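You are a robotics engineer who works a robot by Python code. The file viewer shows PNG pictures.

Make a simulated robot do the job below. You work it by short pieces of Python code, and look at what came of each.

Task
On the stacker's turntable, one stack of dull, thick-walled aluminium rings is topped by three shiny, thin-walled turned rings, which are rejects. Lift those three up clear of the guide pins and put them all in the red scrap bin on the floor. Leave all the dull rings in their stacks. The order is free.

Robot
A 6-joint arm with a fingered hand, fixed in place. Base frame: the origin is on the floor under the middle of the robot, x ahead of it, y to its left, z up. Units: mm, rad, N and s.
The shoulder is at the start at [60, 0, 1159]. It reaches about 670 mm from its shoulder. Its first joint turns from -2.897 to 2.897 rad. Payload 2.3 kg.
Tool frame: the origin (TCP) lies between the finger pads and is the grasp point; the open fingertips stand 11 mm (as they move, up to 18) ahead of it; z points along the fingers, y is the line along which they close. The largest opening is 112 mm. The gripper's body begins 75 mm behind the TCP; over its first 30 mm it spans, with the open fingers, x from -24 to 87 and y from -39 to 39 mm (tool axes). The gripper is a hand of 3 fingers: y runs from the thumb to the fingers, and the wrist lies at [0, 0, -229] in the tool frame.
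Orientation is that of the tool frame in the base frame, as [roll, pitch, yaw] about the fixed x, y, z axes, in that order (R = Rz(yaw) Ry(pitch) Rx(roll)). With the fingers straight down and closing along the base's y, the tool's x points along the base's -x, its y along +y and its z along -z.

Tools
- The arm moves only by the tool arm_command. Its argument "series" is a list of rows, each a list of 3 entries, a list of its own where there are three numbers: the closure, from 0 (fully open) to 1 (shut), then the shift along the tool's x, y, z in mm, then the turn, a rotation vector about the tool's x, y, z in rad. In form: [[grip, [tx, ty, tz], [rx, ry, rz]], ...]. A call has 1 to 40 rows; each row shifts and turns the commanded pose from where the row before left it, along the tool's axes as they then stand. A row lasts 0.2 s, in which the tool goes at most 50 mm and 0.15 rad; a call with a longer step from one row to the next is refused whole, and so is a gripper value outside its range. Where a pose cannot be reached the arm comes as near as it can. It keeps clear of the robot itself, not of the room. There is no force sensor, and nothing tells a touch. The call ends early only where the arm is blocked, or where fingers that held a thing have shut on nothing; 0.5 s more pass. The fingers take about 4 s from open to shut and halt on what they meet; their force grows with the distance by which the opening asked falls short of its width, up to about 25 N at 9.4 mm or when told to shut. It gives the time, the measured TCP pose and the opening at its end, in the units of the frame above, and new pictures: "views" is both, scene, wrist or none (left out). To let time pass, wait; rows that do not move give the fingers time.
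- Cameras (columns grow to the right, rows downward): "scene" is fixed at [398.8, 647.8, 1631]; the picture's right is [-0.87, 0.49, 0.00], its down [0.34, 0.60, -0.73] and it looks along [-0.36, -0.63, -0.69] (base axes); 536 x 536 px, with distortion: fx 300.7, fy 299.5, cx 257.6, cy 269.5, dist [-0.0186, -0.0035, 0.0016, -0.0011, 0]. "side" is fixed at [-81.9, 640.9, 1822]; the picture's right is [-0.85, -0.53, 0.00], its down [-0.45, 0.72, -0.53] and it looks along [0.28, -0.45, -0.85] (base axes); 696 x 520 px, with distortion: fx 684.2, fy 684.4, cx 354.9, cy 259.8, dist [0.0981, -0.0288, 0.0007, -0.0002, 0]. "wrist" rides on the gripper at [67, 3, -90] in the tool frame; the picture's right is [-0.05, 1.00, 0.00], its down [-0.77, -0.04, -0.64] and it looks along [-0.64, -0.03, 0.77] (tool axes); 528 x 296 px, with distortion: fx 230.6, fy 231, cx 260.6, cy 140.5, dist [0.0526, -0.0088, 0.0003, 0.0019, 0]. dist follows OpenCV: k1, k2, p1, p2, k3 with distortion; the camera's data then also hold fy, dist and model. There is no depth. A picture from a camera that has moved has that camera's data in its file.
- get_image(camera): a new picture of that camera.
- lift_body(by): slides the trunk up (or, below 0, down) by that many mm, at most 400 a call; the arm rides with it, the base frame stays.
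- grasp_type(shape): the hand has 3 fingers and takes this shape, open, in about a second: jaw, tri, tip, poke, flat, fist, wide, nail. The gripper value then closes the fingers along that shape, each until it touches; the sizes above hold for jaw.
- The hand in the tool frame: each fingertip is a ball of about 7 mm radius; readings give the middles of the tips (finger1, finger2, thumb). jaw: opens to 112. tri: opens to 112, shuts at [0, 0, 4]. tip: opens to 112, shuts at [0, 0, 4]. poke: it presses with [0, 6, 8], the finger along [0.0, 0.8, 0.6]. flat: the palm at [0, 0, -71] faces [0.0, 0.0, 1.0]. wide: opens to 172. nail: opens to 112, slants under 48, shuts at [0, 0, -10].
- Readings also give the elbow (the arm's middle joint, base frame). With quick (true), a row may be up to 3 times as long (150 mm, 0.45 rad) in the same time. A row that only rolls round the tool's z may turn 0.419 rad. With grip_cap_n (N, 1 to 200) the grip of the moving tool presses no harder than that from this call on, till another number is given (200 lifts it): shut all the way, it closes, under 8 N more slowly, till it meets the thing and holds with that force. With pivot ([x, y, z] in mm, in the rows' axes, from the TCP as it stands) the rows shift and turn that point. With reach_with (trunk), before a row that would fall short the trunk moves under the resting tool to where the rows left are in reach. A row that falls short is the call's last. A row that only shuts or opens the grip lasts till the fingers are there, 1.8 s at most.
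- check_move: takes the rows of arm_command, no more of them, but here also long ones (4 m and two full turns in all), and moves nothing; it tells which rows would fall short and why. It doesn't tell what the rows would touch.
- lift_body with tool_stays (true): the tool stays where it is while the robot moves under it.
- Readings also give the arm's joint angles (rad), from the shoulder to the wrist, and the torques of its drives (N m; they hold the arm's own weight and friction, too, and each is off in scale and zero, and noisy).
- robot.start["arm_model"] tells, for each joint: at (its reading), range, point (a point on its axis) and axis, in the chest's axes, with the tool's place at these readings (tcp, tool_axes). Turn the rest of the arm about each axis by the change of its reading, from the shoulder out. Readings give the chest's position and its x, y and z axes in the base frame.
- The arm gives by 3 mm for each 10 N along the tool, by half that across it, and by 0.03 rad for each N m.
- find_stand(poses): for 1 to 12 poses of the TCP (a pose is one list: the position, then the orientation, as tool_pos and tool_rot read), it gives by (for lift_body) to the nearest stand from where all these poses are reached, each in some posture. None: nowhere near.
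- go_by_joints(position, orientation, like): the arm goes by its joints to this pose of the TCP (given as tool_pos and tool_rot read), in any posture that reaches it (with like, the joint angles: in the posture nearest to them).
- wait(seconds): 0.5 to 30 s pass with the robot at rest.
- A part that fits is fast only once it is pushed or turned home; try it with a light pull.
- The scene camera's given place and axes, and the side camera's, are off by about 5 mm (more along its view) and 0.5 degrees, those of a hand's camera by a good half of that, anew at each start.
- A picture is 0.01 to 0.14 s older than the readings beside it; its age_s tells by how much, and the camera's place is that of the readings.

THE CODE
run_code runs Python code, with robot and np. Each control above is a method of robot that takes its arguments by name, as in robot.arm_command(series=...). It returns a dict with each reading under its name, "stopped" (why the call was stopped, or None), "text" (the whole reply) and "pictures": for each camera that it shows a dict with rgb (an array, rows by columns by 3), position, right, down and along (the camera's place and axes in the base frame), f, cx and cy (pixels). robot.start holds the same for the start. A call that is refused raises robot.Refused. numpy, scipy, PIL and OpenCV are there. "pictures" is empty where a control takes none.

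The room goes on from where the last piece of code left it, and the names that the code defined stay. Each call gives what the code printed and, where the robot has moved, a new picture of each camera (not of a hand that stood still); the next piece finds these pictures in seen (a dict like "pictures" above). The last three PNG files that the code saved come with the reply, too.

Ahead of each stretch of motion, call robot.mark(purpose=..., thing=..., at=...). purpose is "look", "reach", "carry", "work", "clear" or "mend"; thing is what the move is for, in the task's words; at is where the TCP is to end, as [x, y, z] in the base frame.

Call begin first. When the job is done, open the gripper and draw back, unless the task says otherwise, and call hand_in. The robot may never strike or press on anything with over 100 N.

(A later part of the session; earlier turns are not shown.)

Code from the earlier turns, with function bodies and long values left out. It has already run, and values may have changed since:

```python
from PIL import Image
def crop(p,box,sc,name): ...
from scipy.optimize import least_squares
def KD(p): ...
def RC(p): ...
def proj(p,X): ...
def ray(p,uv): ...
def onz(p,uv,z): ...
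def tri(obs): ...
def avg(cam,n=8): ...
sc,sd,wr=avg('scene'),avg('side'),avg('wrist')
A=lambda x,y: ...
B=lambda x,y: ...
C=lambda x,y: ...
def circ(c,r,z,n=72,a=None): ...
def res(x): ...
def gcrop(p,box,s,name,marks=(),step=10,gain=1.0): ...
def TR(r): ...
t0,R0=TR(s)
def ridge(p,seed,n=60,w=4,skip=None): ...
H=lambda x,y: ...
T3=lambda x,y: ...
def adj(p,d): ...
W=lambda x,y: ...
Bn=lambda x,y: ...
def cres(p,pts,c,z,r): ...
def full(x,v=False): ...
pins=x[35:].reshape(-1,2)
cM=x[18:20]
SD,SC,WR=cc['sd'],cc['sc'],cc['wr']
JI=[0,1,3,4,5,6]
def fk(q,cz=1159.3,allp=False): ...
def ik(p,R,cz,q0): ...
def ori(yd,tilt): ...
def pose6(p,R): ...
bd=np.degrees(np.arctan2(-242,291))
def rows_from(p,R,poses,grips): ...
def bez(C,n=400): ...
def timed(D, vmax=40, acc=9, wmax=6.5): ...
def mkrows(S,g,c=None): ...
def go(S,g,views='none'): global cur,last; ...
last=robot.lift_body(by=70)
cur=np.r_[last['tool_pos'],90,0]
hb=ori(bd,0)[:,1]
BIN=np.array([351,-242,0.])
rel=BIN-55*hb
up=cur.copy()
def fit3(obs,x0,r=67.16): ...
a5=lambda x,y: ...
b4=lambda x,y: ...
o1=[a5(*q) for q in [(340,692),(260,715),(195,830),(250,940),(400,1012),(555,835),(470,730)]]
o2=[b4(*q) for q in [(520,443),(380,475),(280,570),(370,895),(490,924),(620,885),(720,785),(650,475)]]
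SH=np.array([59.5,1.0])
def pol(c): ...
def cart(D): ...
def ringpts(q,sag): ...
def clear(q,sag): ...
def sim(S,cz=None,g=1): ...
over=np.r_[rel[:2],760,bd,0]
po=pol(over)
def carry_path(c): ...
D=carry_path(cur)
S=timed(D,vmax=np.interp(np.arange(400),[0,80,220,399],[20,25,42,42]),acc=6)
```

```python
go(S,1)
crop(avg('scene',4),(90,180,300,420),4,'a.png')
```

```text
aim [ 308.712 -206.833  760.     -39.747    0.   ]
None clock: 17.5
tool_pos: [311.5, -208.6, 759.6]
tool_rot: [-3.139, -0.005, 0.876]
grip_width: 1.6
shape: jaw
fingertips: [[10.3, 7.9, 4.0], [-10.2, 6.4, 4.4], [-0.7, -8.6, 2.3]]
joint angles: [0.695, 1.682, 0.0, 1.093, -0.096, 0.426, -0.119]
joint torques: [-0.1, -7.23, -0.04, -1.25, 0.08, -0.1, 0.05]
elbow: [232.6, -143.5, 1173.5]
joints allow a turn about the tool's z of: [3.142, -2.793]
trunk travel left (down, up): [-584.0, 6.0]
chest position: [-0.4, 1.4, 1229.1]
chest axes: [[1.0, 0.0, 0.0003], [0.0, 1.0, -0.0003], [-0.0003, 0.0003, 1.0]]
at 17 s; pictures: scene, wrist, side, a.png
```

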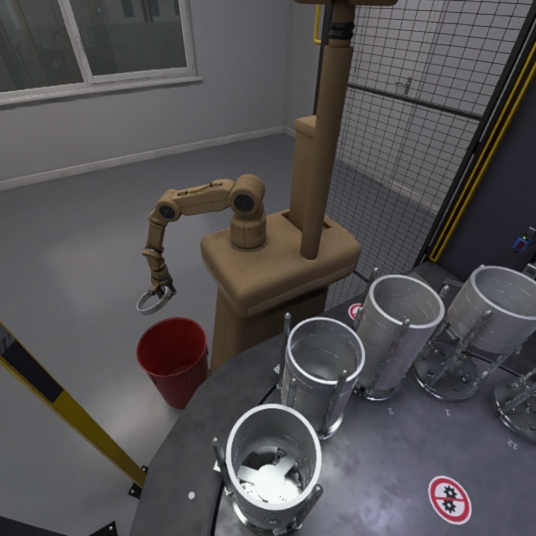

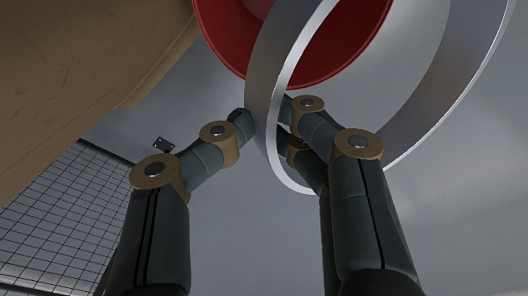

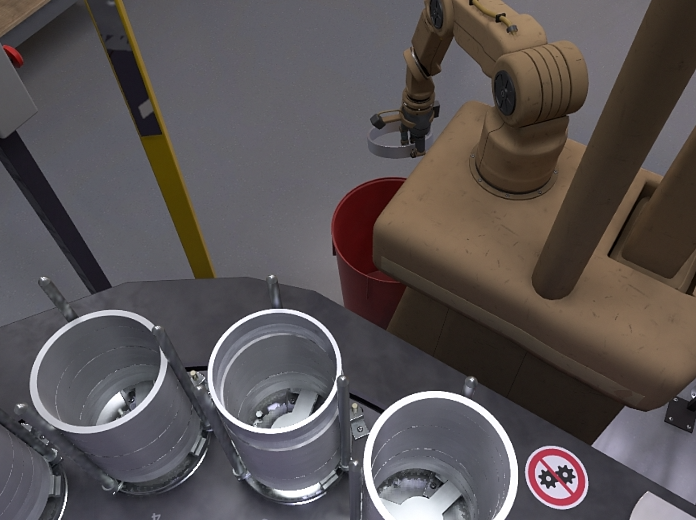

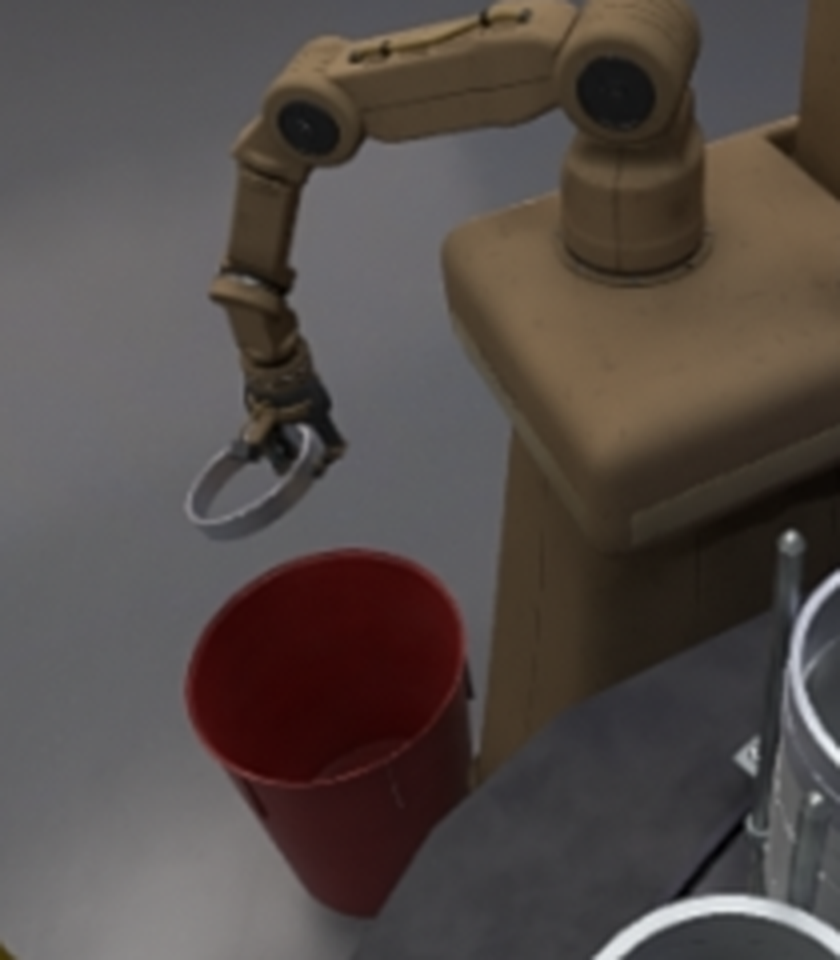

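```python
w=seen['wrist']
pts=[(194,5),(203,35),(222,62),(243,77),(295,89),(325,80),(360,53),(385,18)]
for z in(400,411,430):
    print(z,np.linalg.norm(onz(w,pts,z)[:,:2]-BIN[:2],axis=1))
print('table edge',onz(SD,[H(625,580),H(780,662),H(1000,787),H(1180,890),H(1390,1010)],892))
print('bin base',np.linalg.norm(onz(SC,[Bn(290,520),Bn(320,540),Bn(360,548)],0)[:,:2]-BIN[:2],axis=1))
gcrop(w,(120,0,440,150),4,'a.png',[(proj(w,circ(BIN,158.6,411)),(0,255,0)),(proj(w,circ(BIN,115,5)),(0,255,255))],step=20,gain=1.4)
print(onz(SD,[H(750,570),H(1250,858)],900),onz(SC,[H(490,665),H(700,572)],900))
print(tri([(SD,H(762,588)),(SC,H(497,661))]),tri([(SD,H(1247,848)),(SC,H(697,563))]))
```

```text
400 [164.605 166.322 164.577 160.562 162.212 162.306 161.807 164.266]
411 [161.744 162.909 160.522 155.992 156.503 156.333 155.942 158.746]
430 [156.843 157.069 153.581 148.158 146.66  146.018 145.82  149.241]
table edge [[ 252.684  229.922  892.   ]
 [ 114.234  226.225  892.   ]
 [ -67.475  226.854  892.   ]
 [-200.348  227.487  892.   ]
 [-338.849  227.825  892.   ]]
bin base [131.038 133.004 134.573]
[[ 172.615  174.185  900.   ]
 [-230.364  184.893  900.   ]] [[ 172.333  180.154  900.   ]
 [-224.852  187.265  900.   ]]
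(array([158.434, 178.222, 895.115]), [array([ 0.4, -1.3]), array([0.4, 0.6])]) (array([-223.896,  181.064,  912.252]), [array([ 0.8, -2.9]), array([0.8, 0.9])])
at 17 s; pictures: a.png
```

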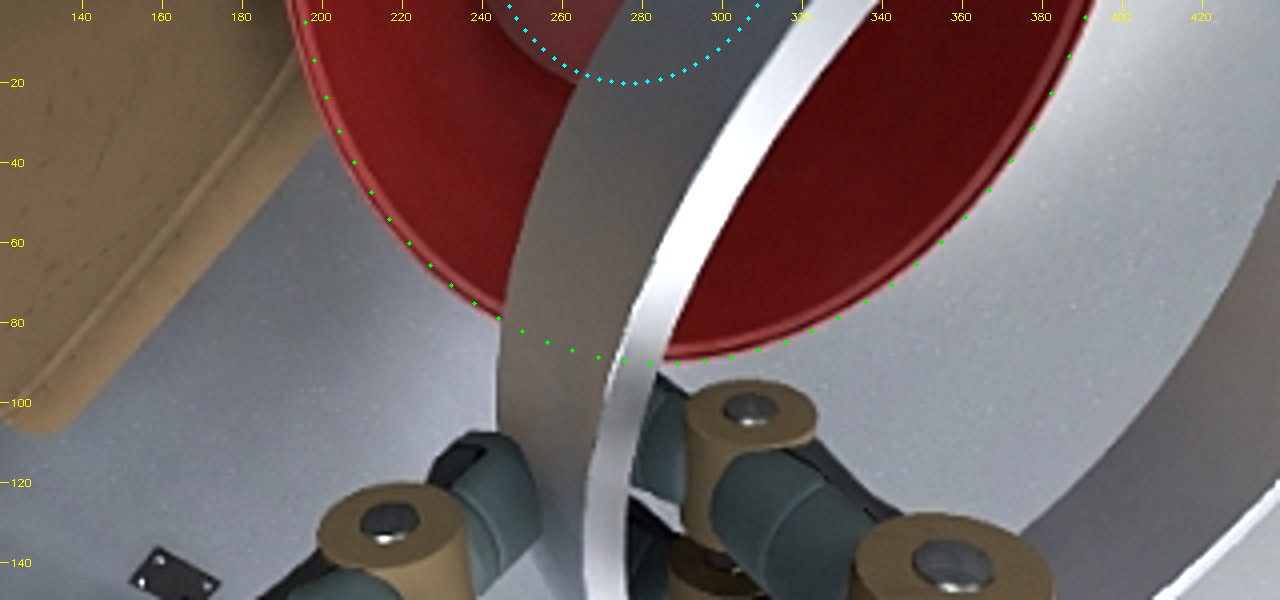

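```python
last=robot.lift_body(by=-400);print(last['stopped'],last['text'])
```

```text
None clock: 23.1
tool_pos: [312.5, -207.1, 359.7]
tool_rot: [-3.139, -0.005, 0.876]
grip_width: 1.6
shape: jaw
fingertips: [[9.8, 6.5, 4.0], [-10.6, 5.5, 4.3], [0.7, -7.6, 3.2]]
joint angles: [0.695, 1.681, 0.0, 1.094, -0.096, 0.426, -0.119]
joint torques: [0.0, -7.12, -0.14, -1.61, 0.01, -0.05, 0.0]
elbow: [234.0, -142.3, 771.7]
trunk travel left (down, up): [-184.0, 406.0]
chest position: [-0.7, 0.9, 829.4]
chest axes: [[1.0, 0.0, 0.0003], [0.0, 1.0, -0.0003], [-0.0003, 0.0003, 1.0]]
at 23 s; pictures: scene, wrist, side
```

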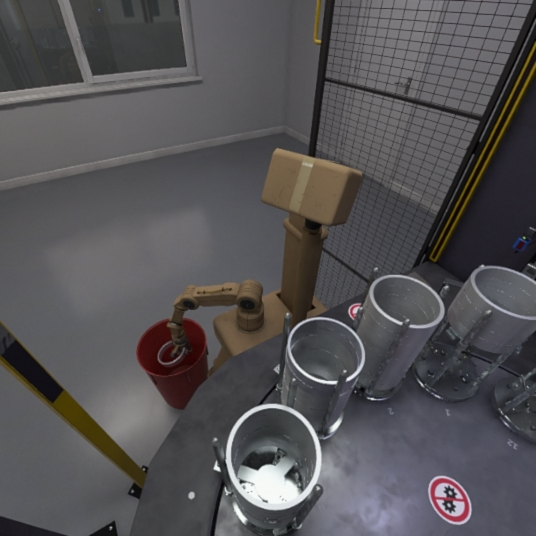

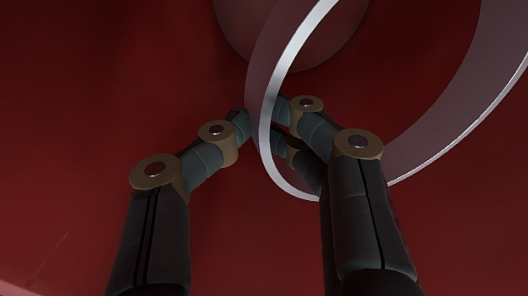

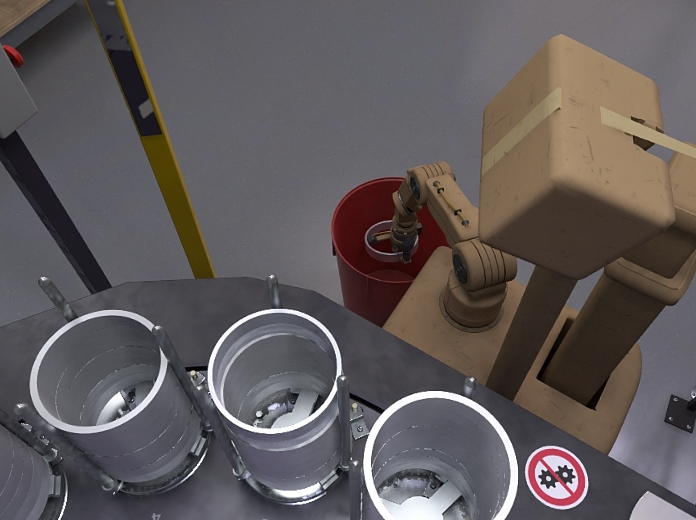

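```python
last=robot.lift_body(by=-175);print(last['stopped'],last['tool_pos'])
cur[2]-=575
robot.mark(purpose='clear',thing='first reject ring in the red scrap bin',at=[float(rel[0]),float(rel[1]),760])
go([cur],.68)
```

```text
None [312.9, -207.4, 184.6]
aim [ 308.712 -206.833  185.     -39.747    0.   ]
None clock: 28.4
tool_pos: [311.0, -207.2, 184.3]
tool_rot: [3.14, -0.005, 0.878]
grip_width: 35.9
shape: jaw
fingertips: [[9.5, 24.3, 3.9], [-9.9, 25.0, 5.8], [0.1, -25.3, 3.6]]
joint angles: [0.695, 1.682, 0.0, 1.107, -0.089, 0.405, -0.115]
joint torques: [-0.02, -7.08, -0.17, -1.21, 0.03, 0.03, 0.02]
elbow: [232.2, -142.0, 598.4]
joints allow a turn about the tool's z of: [3.142, -2.793]
trunk travel left (down, up): [-9.0, 581.0]
chest position: [-0.3, -0.9, 655.2]
chest axes: [[1.0, 0.0, 0.0004], [0.0, 1.0, -0.0004], [-0.0004, 0.0004, 1.0]]
at 28 s; pictures: scene, wrist, side
```

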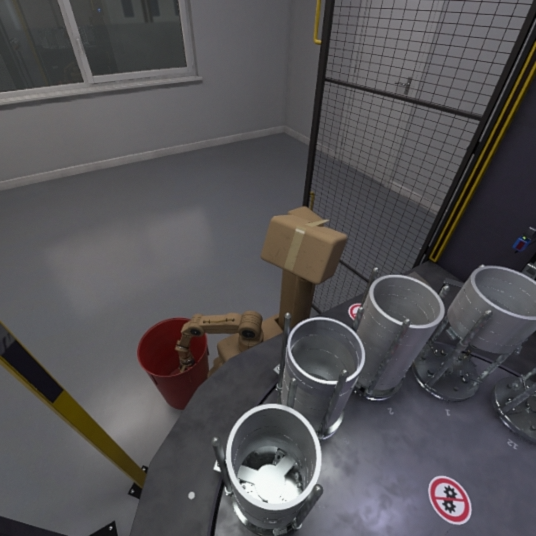

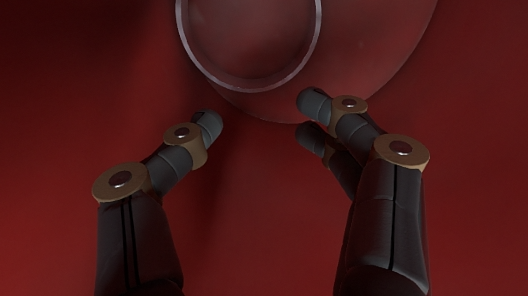

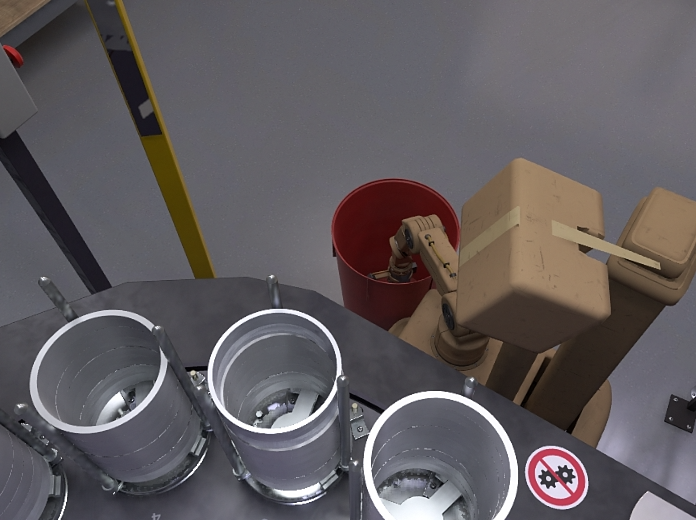

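```python
sc2,sd2=avg('scene'),avg('side')
gcrop(sc,(125,305,225,420),6,'x.png',gain=1.5);gcrop(sc2,(125,305,225,420),6,'y.png',gain=1.5)
Image.fromarray(np.hstack([np.array(Image.open('x.png')),np.array(Image.open('y.png'))])).save('a.png')
gcrop(sd,(320,165,480,350),4,'x.png',gain=1.5);gcrop(sd2,(320,165,480,350),4,'y.png',gain=1.5)
Image.fromarray(np.hstack([np.array(Image.open('x.png')),np.array(Image.open('y.png'))])).save('b.png')
import os;os.remove('x.png');os.remove('y.png')
def toprim(z,sc2,sd2):
    a=ridge(sd2,proj(SD,circ(cM,67,z)),w=4.5)[0];b=ridge(sc2,proj(SC,circ(cM,67,z)),w=3)[0]
    r=least_squares(lambda x:np.r_[cres(SD,a,x[:2],x[2],x[3]),cres(SC,b,x[:2],x[2],x[3])],[*cM,z,67],loss='soft_l1',f_scale=.3);print(r.x,np.median(abs(r.fun)));return r.x
r2=toprim(1153,sc2,sd2)
```

```text
[ 138.79   443.363 1153.909   67.119] 0.07000783669499197
at 28 s; pictures: a.png, b.png
```

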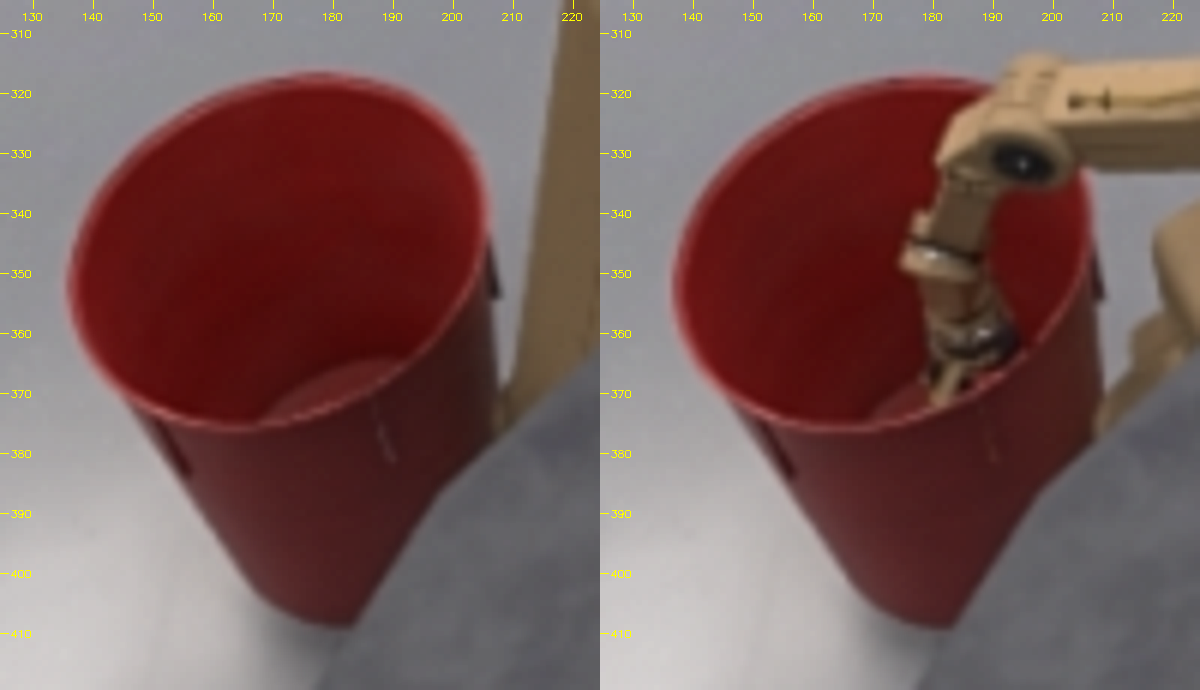

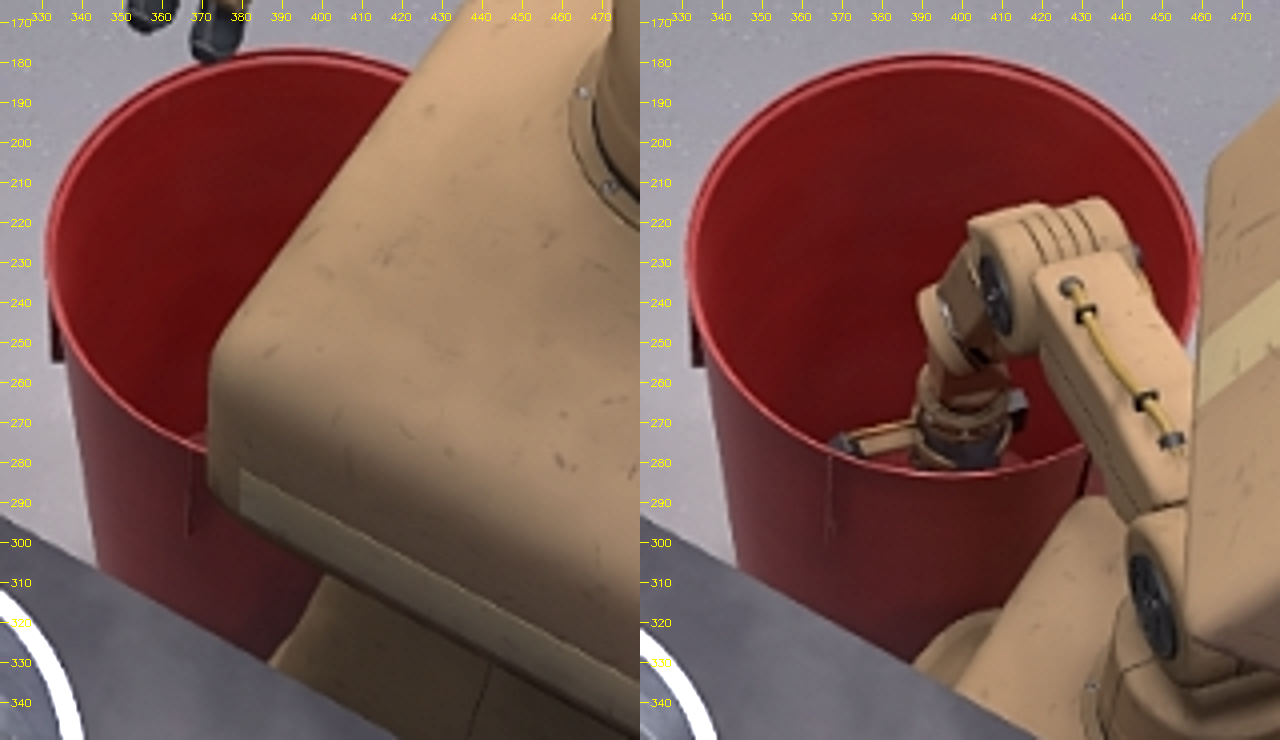

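```python
def back_path(c,pre):
    p=pol(c);e=pol(pre)
    return cart(bez([p,[p[0],p[1],1000,p[3],0],[0,p[1],1150,0,3],[50,305,1240,50,6],[e[0],320,1270,80,8],[e[0],e[1],1270,80,8],e]))
def rise(dz):
    global last
    a=min(400,dz)
    for b in (a,dz-a):
        if b>0:
            last=robot.lift_body(by=b);assert not last['stopped'],last['text']
    cur[2]+=dz;print(last['tool_pos'],last['tool_rot'],last['chest position'])
rise(575)
robot.mark(purpose='reach',thing='second shiny thin-walled reject ring',at=[127,378,1144])
pre=np.array([124.6,378,1192,80,8])
S=timed(back_path(cur,pre),vmax=np.interp(np.arange(400),[0,280,399],[45,45,25]),acc=9,wmax=7.5)
ck=robot.check_move(series=mkrows(S,.68));print(len(S),ck['text']);print(S[-10:])
dmin=min(np.hypot(np.linalg.norm(S[:,:2]-p,axis=1),np.maximum(S[:,2]-1225,0)).min() for p in pins);print(dmin)
if 'every row is in reach' in ck['text'] and dmin>42: go(S,.68)
```

```text
[310.3, -205.9, 758.6] [3.14, -0.005, 0.878] [0.2, 0.5, 1228.2]
27 every row is in reach
fingertips at the last pose, as now bent (base frame): [[121.0, 404.0, 1191.0], [141.0, 401.0, 1190.0], [123.0, 353.0, 1185.0]]
[[ 301.81   216.892 1203.915   41.632    5.514]
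 [ 274.266  248.085 1217.9     48.915    5.986]
 [ 243.451  276.861 1230.14    56.195    6.457]
 [ 209.924  303.4   1240.096   63.421    6.924]
 [ 174.649  328.46  1246.304   70.468    7.38 ]
 [ 143.846  351.345 1244.549   76.28     7.757]
 [ 127.182  369.536 1228.956   79.394    7.96 ]
 [ 124.614  376.583 1209.067   79.962    7.997]
 [ 124.589  377.918 1196.3     79.999    8.   ]
 [ 124.6    378.    1192.      80.       8.   ]]
52.04979381252513
aim [ 124.6  378.  1192.    80.     8. ]
None clock: 42.4
tool_pos: [127.0, 378.3, 1192.4]
tool_rot: [3.002, -0.003, 2.965]
grip_width: 35.9
shape: jaw
fingertips: [[9.5, 24.3, 3.9], [-9.9, 25.0, 5.8], [0.1, -25.3, 3.6]]
joint angles: [-1.388, 0.504, 0.0, 1.183, -0.456, 1.566, -0.469]
joint torques: [-0.25, -5.98, -0.02, -2.55, 0.01, -0.03, 0.03]
elbow: [83.5, 132.9, 1411.4]
joints allow a turn about the tool's z of: [3.316, -2.443]
trunk travel left (down, up): [-584.0, 6.0]
chest position: [-0.9, 2.3, 1227.5]
chest axes: [[1.0, 0.0, 0.001], [0.0, 1.0, -0.0022], [-0.001, 0.0022, 1.0]]
at 42 s; pictures: scene, wrist, side
```

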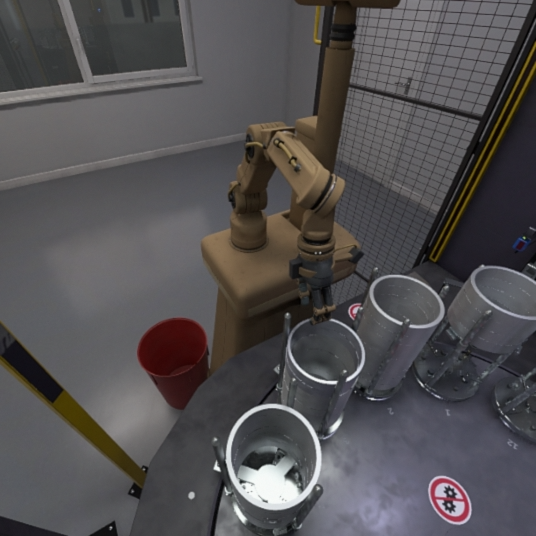

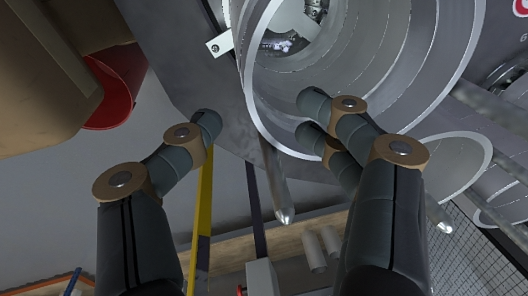

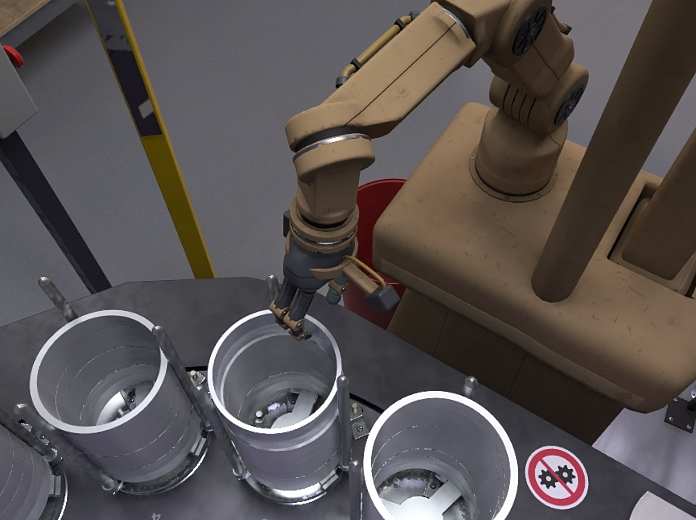

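```python
g2=np.array([124.6,378.6,1142.8,80,8])
S=np.r_[timed(bez([cur,g2]),vmax=15,acc=7),[g2]*2]
go(S,[.74]*(len(S)-2)+[1,1])
```

```text
aim [ 124.6  378.6 1142.8   80.     8. ]
None clock: 45.8
tool_pos: [127.6, 377.1, 1140.9]
tool_rot: [3.002, -0.003, 2.965]
grip_width: 3.2
shape: jaw
fingertips: [[10.1, 6.3, 3.9], [-10.6, 4.9, 4.4], [-0.3, -7.9, 1.3]]
joint angles: [-1.388, 0.525, 0.0, 1.382, -0.353, 1.29, -0.368]
joint torques: [-0.18, -6.4, 0.03, -2.72, 0.04, -0.11, 0.01]
elbow: [89.5, 139.3, 1410.2]
joints allow a turn about the tool's z of: [3.316, -2.618]
trunk travel left (down, up): [-584.0, 6.0]
chest position: [-0.9, 2.4, 1227.5]
chest axes: [[1.0, 0.0, 0.001], [0.0, 1.0, -0.0023], [-0.001, 0.0023, 1.0]]
at 46 s; pictures: scene, wrist, side
```

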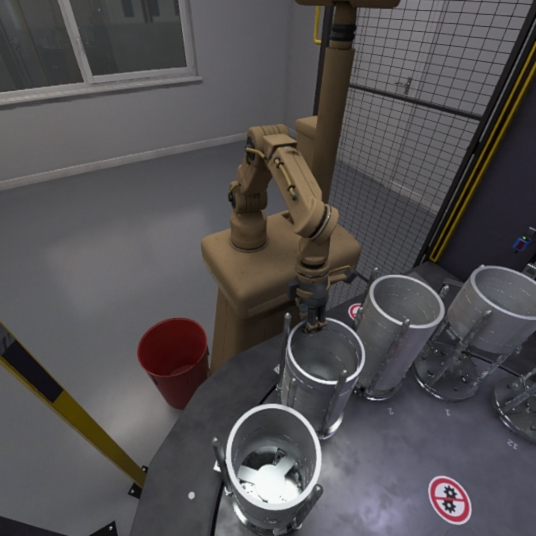

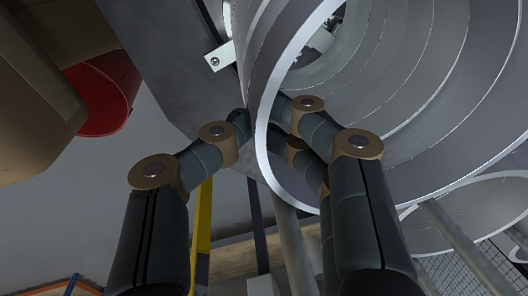

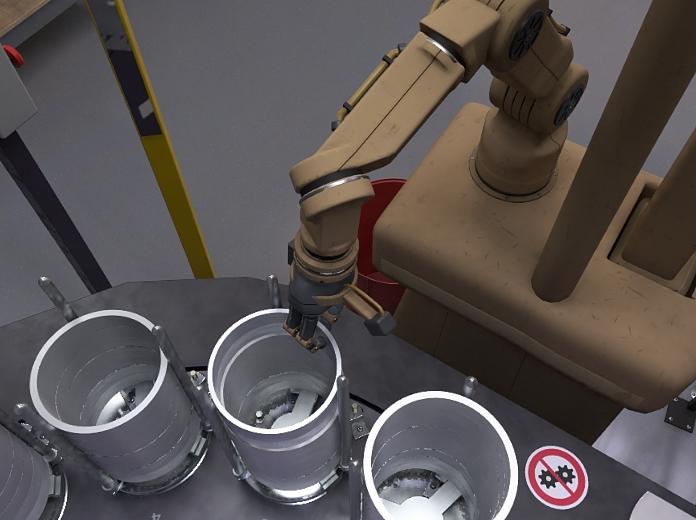

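```python
robot.mark(purpose='carry',thing='second shiny reject ring, clear of the guide pins and into the red scrap bin',at=[float(rel[0]),float(rel[1]),185])
def lift_path(c):
    z=np.linspace(c[2],1295,300);u=np.clip((z-1225)/70,0,1)
    return np.c_[np.full(300,c[0]),np.full(300,c[1]),z,np.full(300,80),8+9*u**1.3]
S=timed(lift_path(cur),vmax=np.linspace(11,18,300),acc=4)
go(S,1)
```

```text
aim [ 124.6  378.6 1295.    80.    17. ]
None clock: 49.3
tool_pos: [126.9, 378.7, 1293.3]
tool_rot: [2.847, 0.0, 2.964]
grip_width: 2.3
shape: jaw
fingertips: [[10.2, 8.3, 5.1], [-9.3, 5.5, 4.7], [-0.4, -7.3, 1.1]]
joint angles: [-1.389, 0.414, 0.0, 0.873, -0.602, 1.892, -0.611]
joint torques: [-0.11, -6.56, -0.12, -2.92, 0.0, -0.21, -0.01]
elbow: [77.7, 117.8, 1423.4]
joints allow a turn about the tool's z of: [3.491, -2.269]
trunk travel left (down, up): [-584.0, 6.0]
chest position: [-0.8, 2.5, 1227.5]
chest axes: [[1.0, 0.0, 0.001], [0.0, 1.0, -0.0023], [-0.001, 0.0023, 1.0]]
at 49 s; pictures: scene, wrist, side
```

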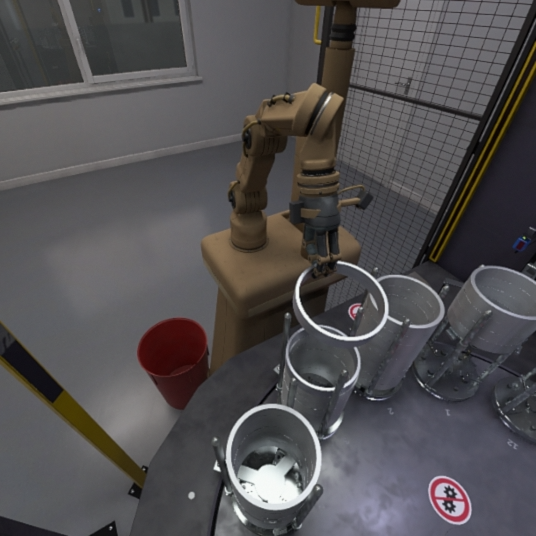

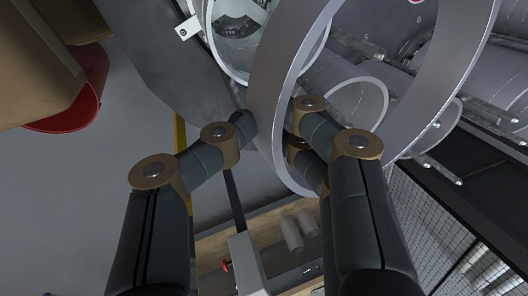

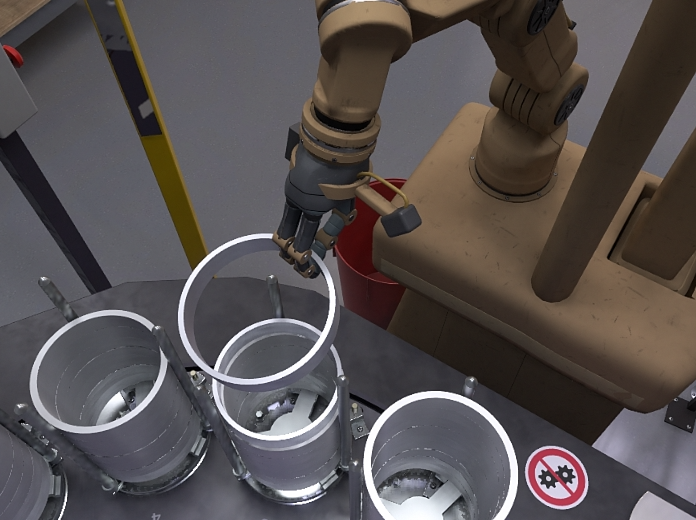

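```python
def carry2(c):
    p=pol(c)
    return cart(bez([p,[p[0]-3,320,1320,77,19],[45,310,1305,45,15],[-10,po[1],1200,-10,8],[po[0],po[1],1050,bd,0],po]))
S=timed(carry2(cur),vmax=np.interp(np.arange(400),[0,170,399],[25,42,42]),acc=6)
ck=robot.check_move(series=mkrows(S,1));cl=min(clear(p,42) for p in S);print(len(S),cl,ck['text'])
if 'every row is in reach' in ck['text'] and cl>20:
    go(S,1)
    if not last['stopped']:
        last=robot.lift_body(by=-400);cur[2]-=400;print(last['stopped'],last['tool_pos'],last['grip_width'])
```

```text
32 25.219319966022525 every row is in reach
fingertips at the last pose, as now bent (base frame): [[323.0, -205.0, 753.0], [309.0, -219.0, 753.0], [305.0, -203.0, 757.0]]
aim [ 308.712 -206.833  760.     -39.747    0.   ]
None clock: 56.5
tool_pos: [310.2, -208.2, 757.7]
tool_rot: [-3.142, 0.002, 0.875]
grip_width: 1.3
shape: jaw
fingertips: [[10.3, 7.0, 5.2], [-10.2, 5.6, 4.3], [0.2, -8.5, 2.2]]
joint angles: [0.693, 1.676, 0.0, 1.11, -0.112, 0.414, -0.093]
joint torques: [-0.13, -7.81, -0.16, -1.36, 0.0, -0.05, 0.0]
elbow: [233.9, -141.0, 1174.0]
joints allow a turn about the tool's z of: [3.142, -2.793]
trunk travel left (down, up): [-584.0, 6.0]
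chest position: [-1.3, 0.2, 1227.9]
chest axes: [[1.0, 0.0, 0.0003], [0.0, 1.0, -0.0004], [-0.0003, 0.0004, 1.0]]
None [310.8, -209.6, 359.3] 1.2
at 62 s; pictures: scene, wrist, side
```

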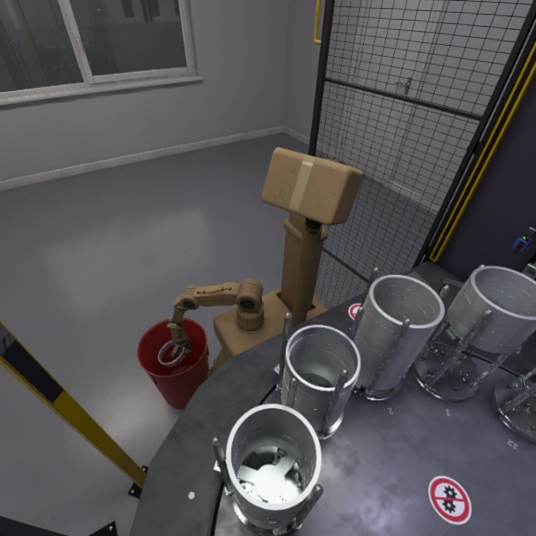

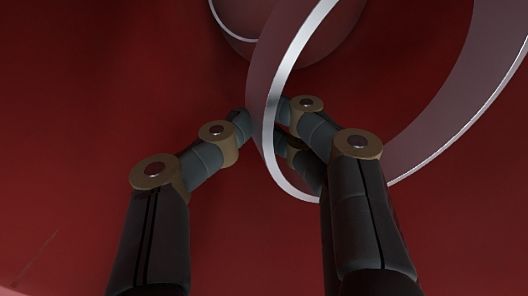

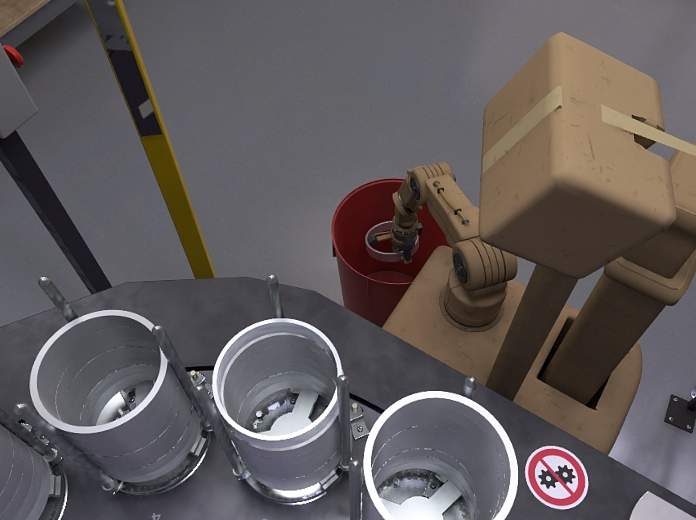

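```python
last=robot.lift_body(by=-175);print(last['stopped'],last['tool_pos'])
cur[2]-=175
robot.mark(purpose='clear',thing='second reject ring in the red scrap bin',at=[float(rel[0]),float(rel[1]),760])
go([cur],.68)
sc3,sd3=avg('scene'),avg('side');r3=toprim(1127.5,sc3,sd3)
crop(sd3,(170,260,400,520),4,'a.png')
```

```text
None [311.5, -208.2, 184.9]
aim [ 308.712 -206.833  185.     -39.747    0.   ]
None clock: 67.6
tool_pos: [310.6, -209.2, 182.7]
tool_rot: [3.139, 0.002, 0.872]
grip_width: 35.4
shape: jaw
fingertips: [[9.5, 24.8, 4.2], [-10.1, 24.6, 4.2], [-0.1, -26.0, 3.8]]
joint angles: [0.693, 1.684, 0.0, 1.107, -0.108, 0.403, -0.091]
joint torques: [0.18, -6.74, -0.15, -1.02, 0.07, -0.07, 0.03]
elbow: [231.3, -143.7, 597.8]
joints allow a turn about the tool's z of: [3.142, -2.793]
trunk travel left (down, up): [-9.0, 581.0]
chest position: [-1.7, 0.8, 654.5]
chest axes: [[1.0, 0.0, 0.0004], [0.0, 1.0, -0.0004], [-0.0004, 0.0004, 1.0]]
[ 139.525  442.009 1127.931   67.141] 0.0825156990505275
at 68 s; pictures: scene, wrist, side, a.png
```

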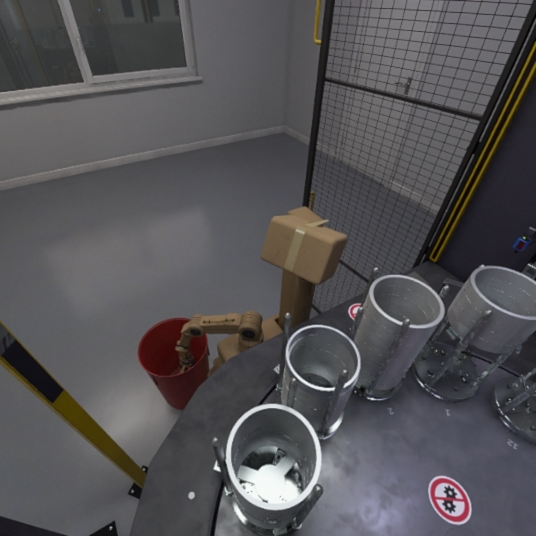

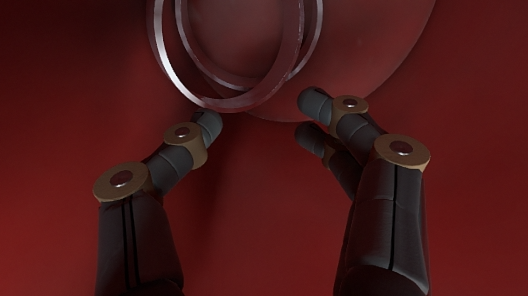

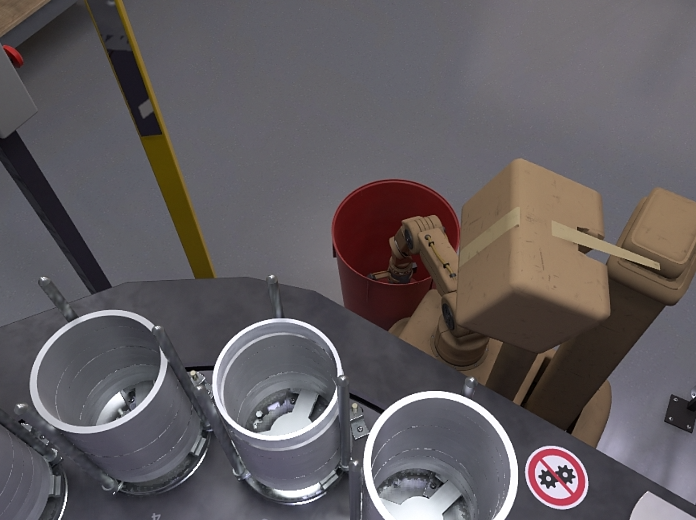

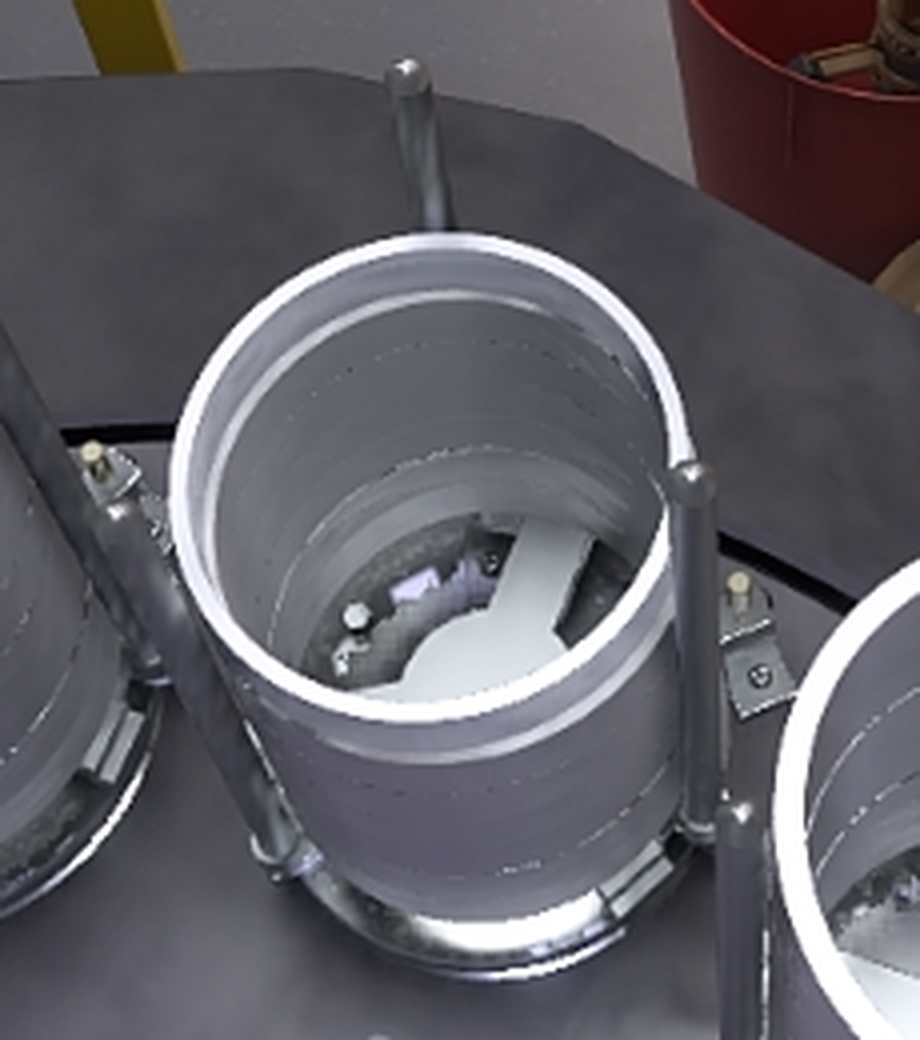

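```python
X,e=tri([(SD,H(733,106)),(SC,(231,192.3))]);print('box low corner in tool frame',R0.T@(X-t0),e)
X,e=tri([(SD,(467,99)),(SC,(286,178))]);print('camera low corner',R0.T@(X-t0),e)
g3=np.array([125.0,377.3,1117.6,80,8])
print('pin tops in tool frame',(np.c_[pins[:2],[1210]*2]-g3[:3]-[2.5,0,0])@ori(80,8))
rise(575)
robot.mark(purpose='reach',thing='third shiny thin-walled reject ring',at=[127,377,1118])
pre=np.array([124.8,377.3,1160,80,8])
def back_path(c,pre):
    p=pol(c);e=pol(pre)
    return cart(bez([p,[p[0],p[1],1000,p[3],0],[0,p[1],1150,0,3],[50,305,1240,50,6],[e[0],320,1270,80,8],[e[0],e[1],1270,80,8],e]))
S=timed(back_path(cur,pre),vmax=np.interp(np.arange(400),[0,280,399],[45,45,22]),acc=9,wmax=7.5)
ck=robot.check_move(series=mkrows(S,.68));print(len(S),ck['text'])
dmin=min(np.hypot(np.linalg.norm(S[:,:2]-p,axis=1),np.maximum(S[:,2]-1225,0)).min() for p in pins);print(dmin)
if 'every row is in reach' in ck['text'] and dmin>42: go(S,.68)
```

```text
box low corner in tool frame [-39.867  -1.15  -83.415] [array([ 0. , -0.3]), array([0.1, 0.2])]
camera low corner [ 75.231   8.016 -89.132] [array([-0. ,  0.2]), array([-0. , -0.1])]
pin tops in tool frame [[-54.334  24.51  -89.863]
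 [ 77.38   56.394 -85.382]]
[311.6, -208.4, 756.5] [3.139, 0.002, 0.872] [-1.7, 0.8, 1228.9]
27 every row is in reach
fingertips at the last pose, as now bent (base frame): [[121.0, 402.0, 1158.0], [141.0, 399.0, 1158.0], [122.0, 351.0, 1151.0]]
49.31338364539167
aim [ 124.8  377.3 1160.    80.     8. ]
None clock: 81.7
tool_pos: [127.0, 376.5, 1160.2]
tool_rot: [3.004, -0.001, 2.962]
grip_width: 35.4
shape: jaw
fingertips: [[9.5, 24.8, 4.2], [-10.1, 24.6, 4.2], [-0.1, -26.0, 3.8]]
joint angles: [-1.388, 0.501, 0.0, 1.347, -0.38, 1.361, -0.393]
joint torques: [0.04, -6.27, -0.06, -2.42, 0.04, -0.04, 0.0]
elbow: [85.8, 133.0, 1414.0]
joints allow a turn about the tool's z of: [3.316, -2.618]
trunk travel left (down, up): [-584.0, 6.0]
chest position: [-0.6, 3.1, 1228.7]
chest axes: [[1.0, 0.0, 0.001], [0.0, 1.0, -0.0023], [-0.001, 0.0023, 1.0]]
at 82 s; pictures: scene, wrist, side
```

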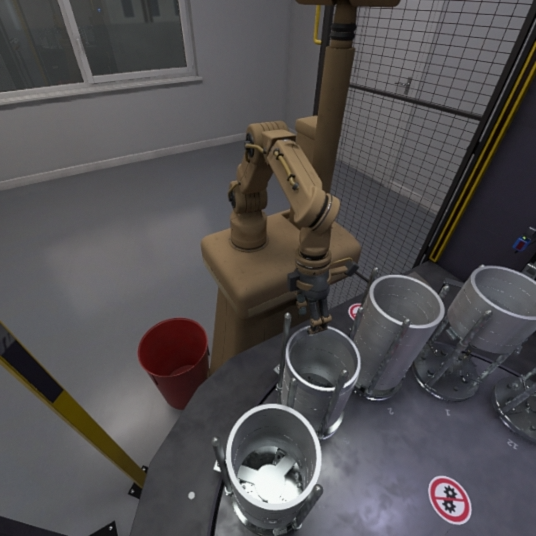

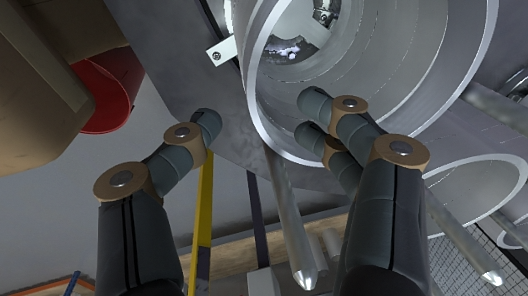

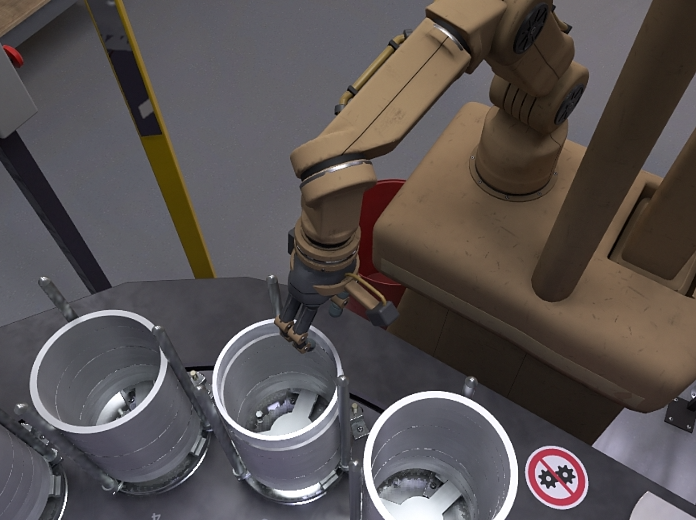

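```python
g3=np.array([121.8,378.2,1117.6,77,8])
S=np.r_[timed(bez([cur,g3]),vmax=14,acc=7),[g3]*2]
go(S,[.74]*(len(S)-2)+[1,1])
crop(avg('wrist',4),(160,0,420,220),4,'a.png')
```

```text
aim [ 121.8  378.2 1117.6   77.     8. ]
None clock: 85.3
tool_pos: [124.0, 376.8, 1116.6]
tool_rot: [3.007, 0.001, 2.915]
grip_width: 2.8
shape: jaw
fingertips: [[9.9, 9.2, 3.5], [-10.3, 7.9, 4.6], [0.0, -5.1, 2.9]]
joint angles: [-1.405, 0.552, 0.0, 1.468, -0.326, 1.157, -0.25]
joint torques: [0.01, -6.62, -0.11, -2.44, 0.03, -0.16, 0.0]
elbow: [83.3, 141.9, 1407.4]
joints allow a turn about the tool's z of: [3.142, -2.618]
trunk travel left (down, up): [-584.0, 6.0]
chest position: [-0.6, 3.1, 1228.7]
chest axes: [[1.0, 0.0, 0.0011], [0.0, 1.0, -0.0023], [-0.0011, 0.0023, 1.0]]
at 85 s; pictures: scene, wrist, side, a.png
```

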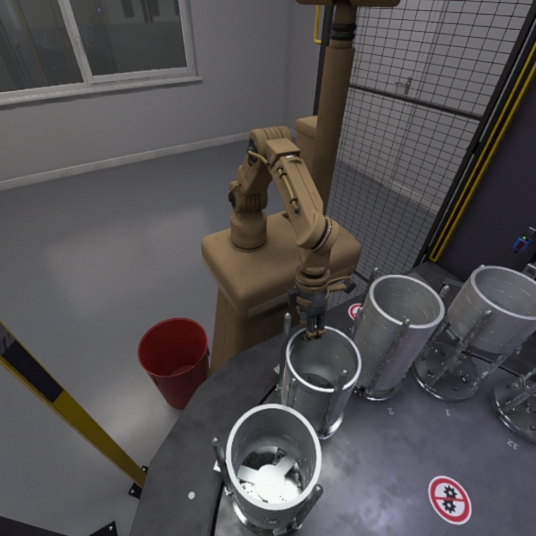

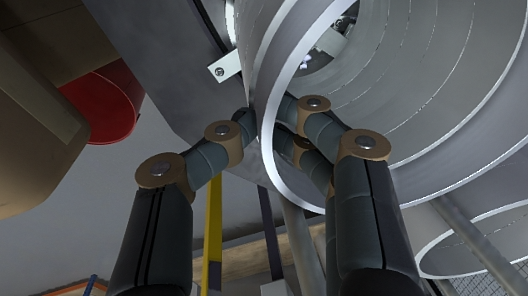

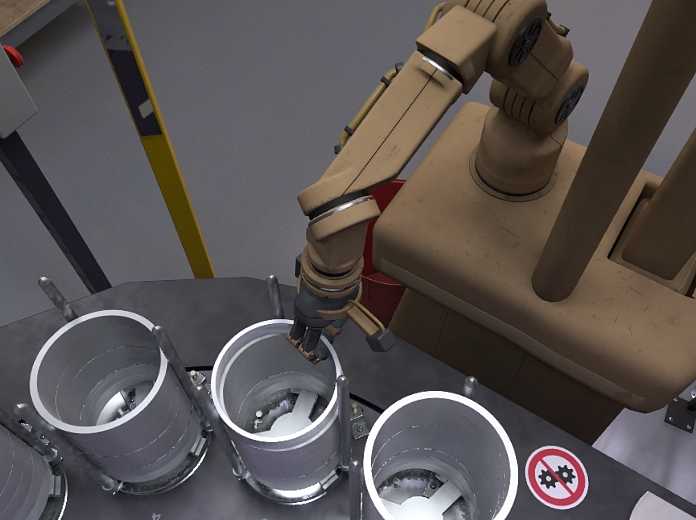

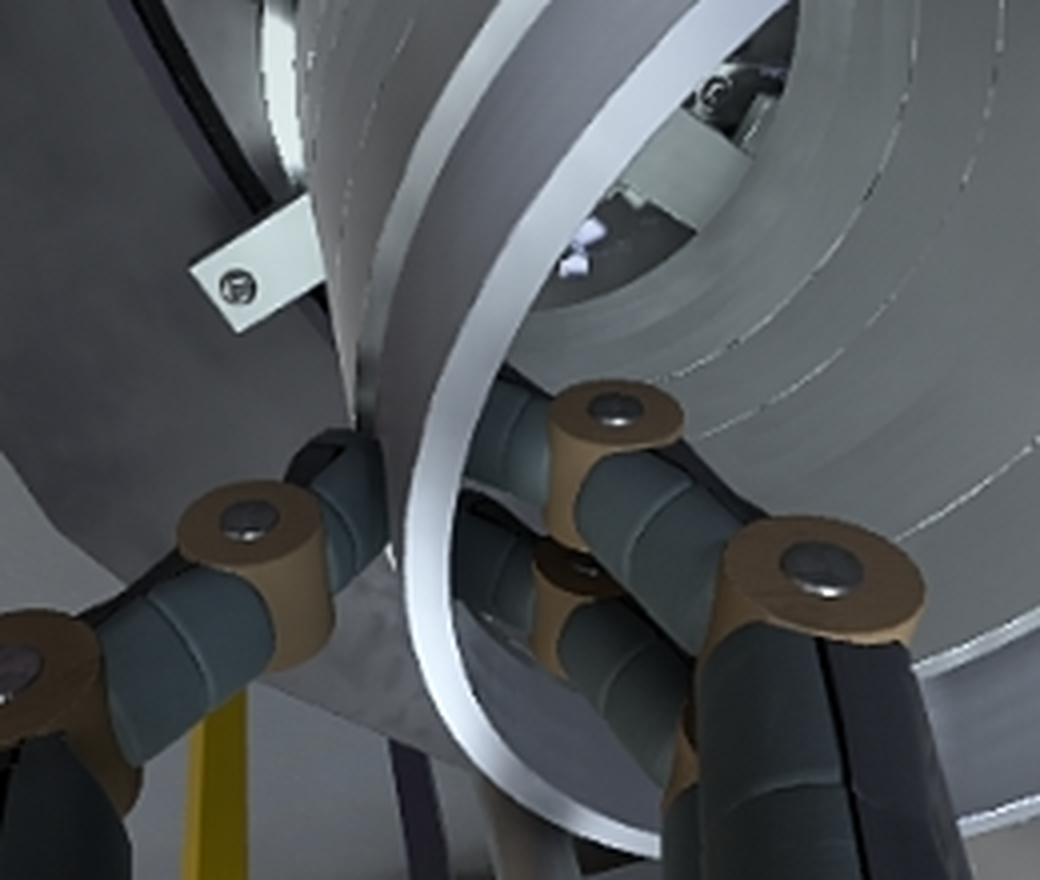

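```python
robot.mark(purpose='carry',thing='third shiny reject ring, clear of the guide pins and into the red scrap bin',at=[float(rel[0]),float(rel[1]),200])
z=np.linspace(cur[2],1295,300);u=np.clip((z-1225)/70,0,1);v=np.clip((z-cur[2])/25,0,1)
D=np.c_[cur[0]+0*v,cur[1]+1.8*v,z,np.full(300,77),8+9*u**1.3]
go(timed(D,vmax=np.linspace(11,18,300),acc=4),1)
```

```text
aim [ 121.8  380.  1295.    77.    17. ]
None clock: 89.2
tool_pos: [124.4, 378.4, 1294.3]
tool_rot: [2.847, 0.0, 2.915]
grip_width: 2.8
shape: jaw
fingertips: [[10.2, 10.5, 5.4], [-10.2, 10.2, 5.0], [0.0, -4.6, 2.0]]
joint angles: [-1.408, 0.414, 0.0, 0.876, -0.623, 1.888, -0.543]
joint torques: [0.24, -5.93, 0.01, -2.87, -0.01, -0.24, -0.01]
elbow: [77.2, 118.6, 1426.8]
joints allow a turn about the tool's z of: [3.491, -2.443]
trunk travel left (down, up): [-584.0, 6.0]
chest position: [-0.6, 3.2, 1228.7]
chest axes: [[1.0, 0.0, 0.0011], [0.0, 1.0, -0.0024], [-0.0011, 0.0024, 1.0]]
at 89 s; pictures: scene, wrist, side
```

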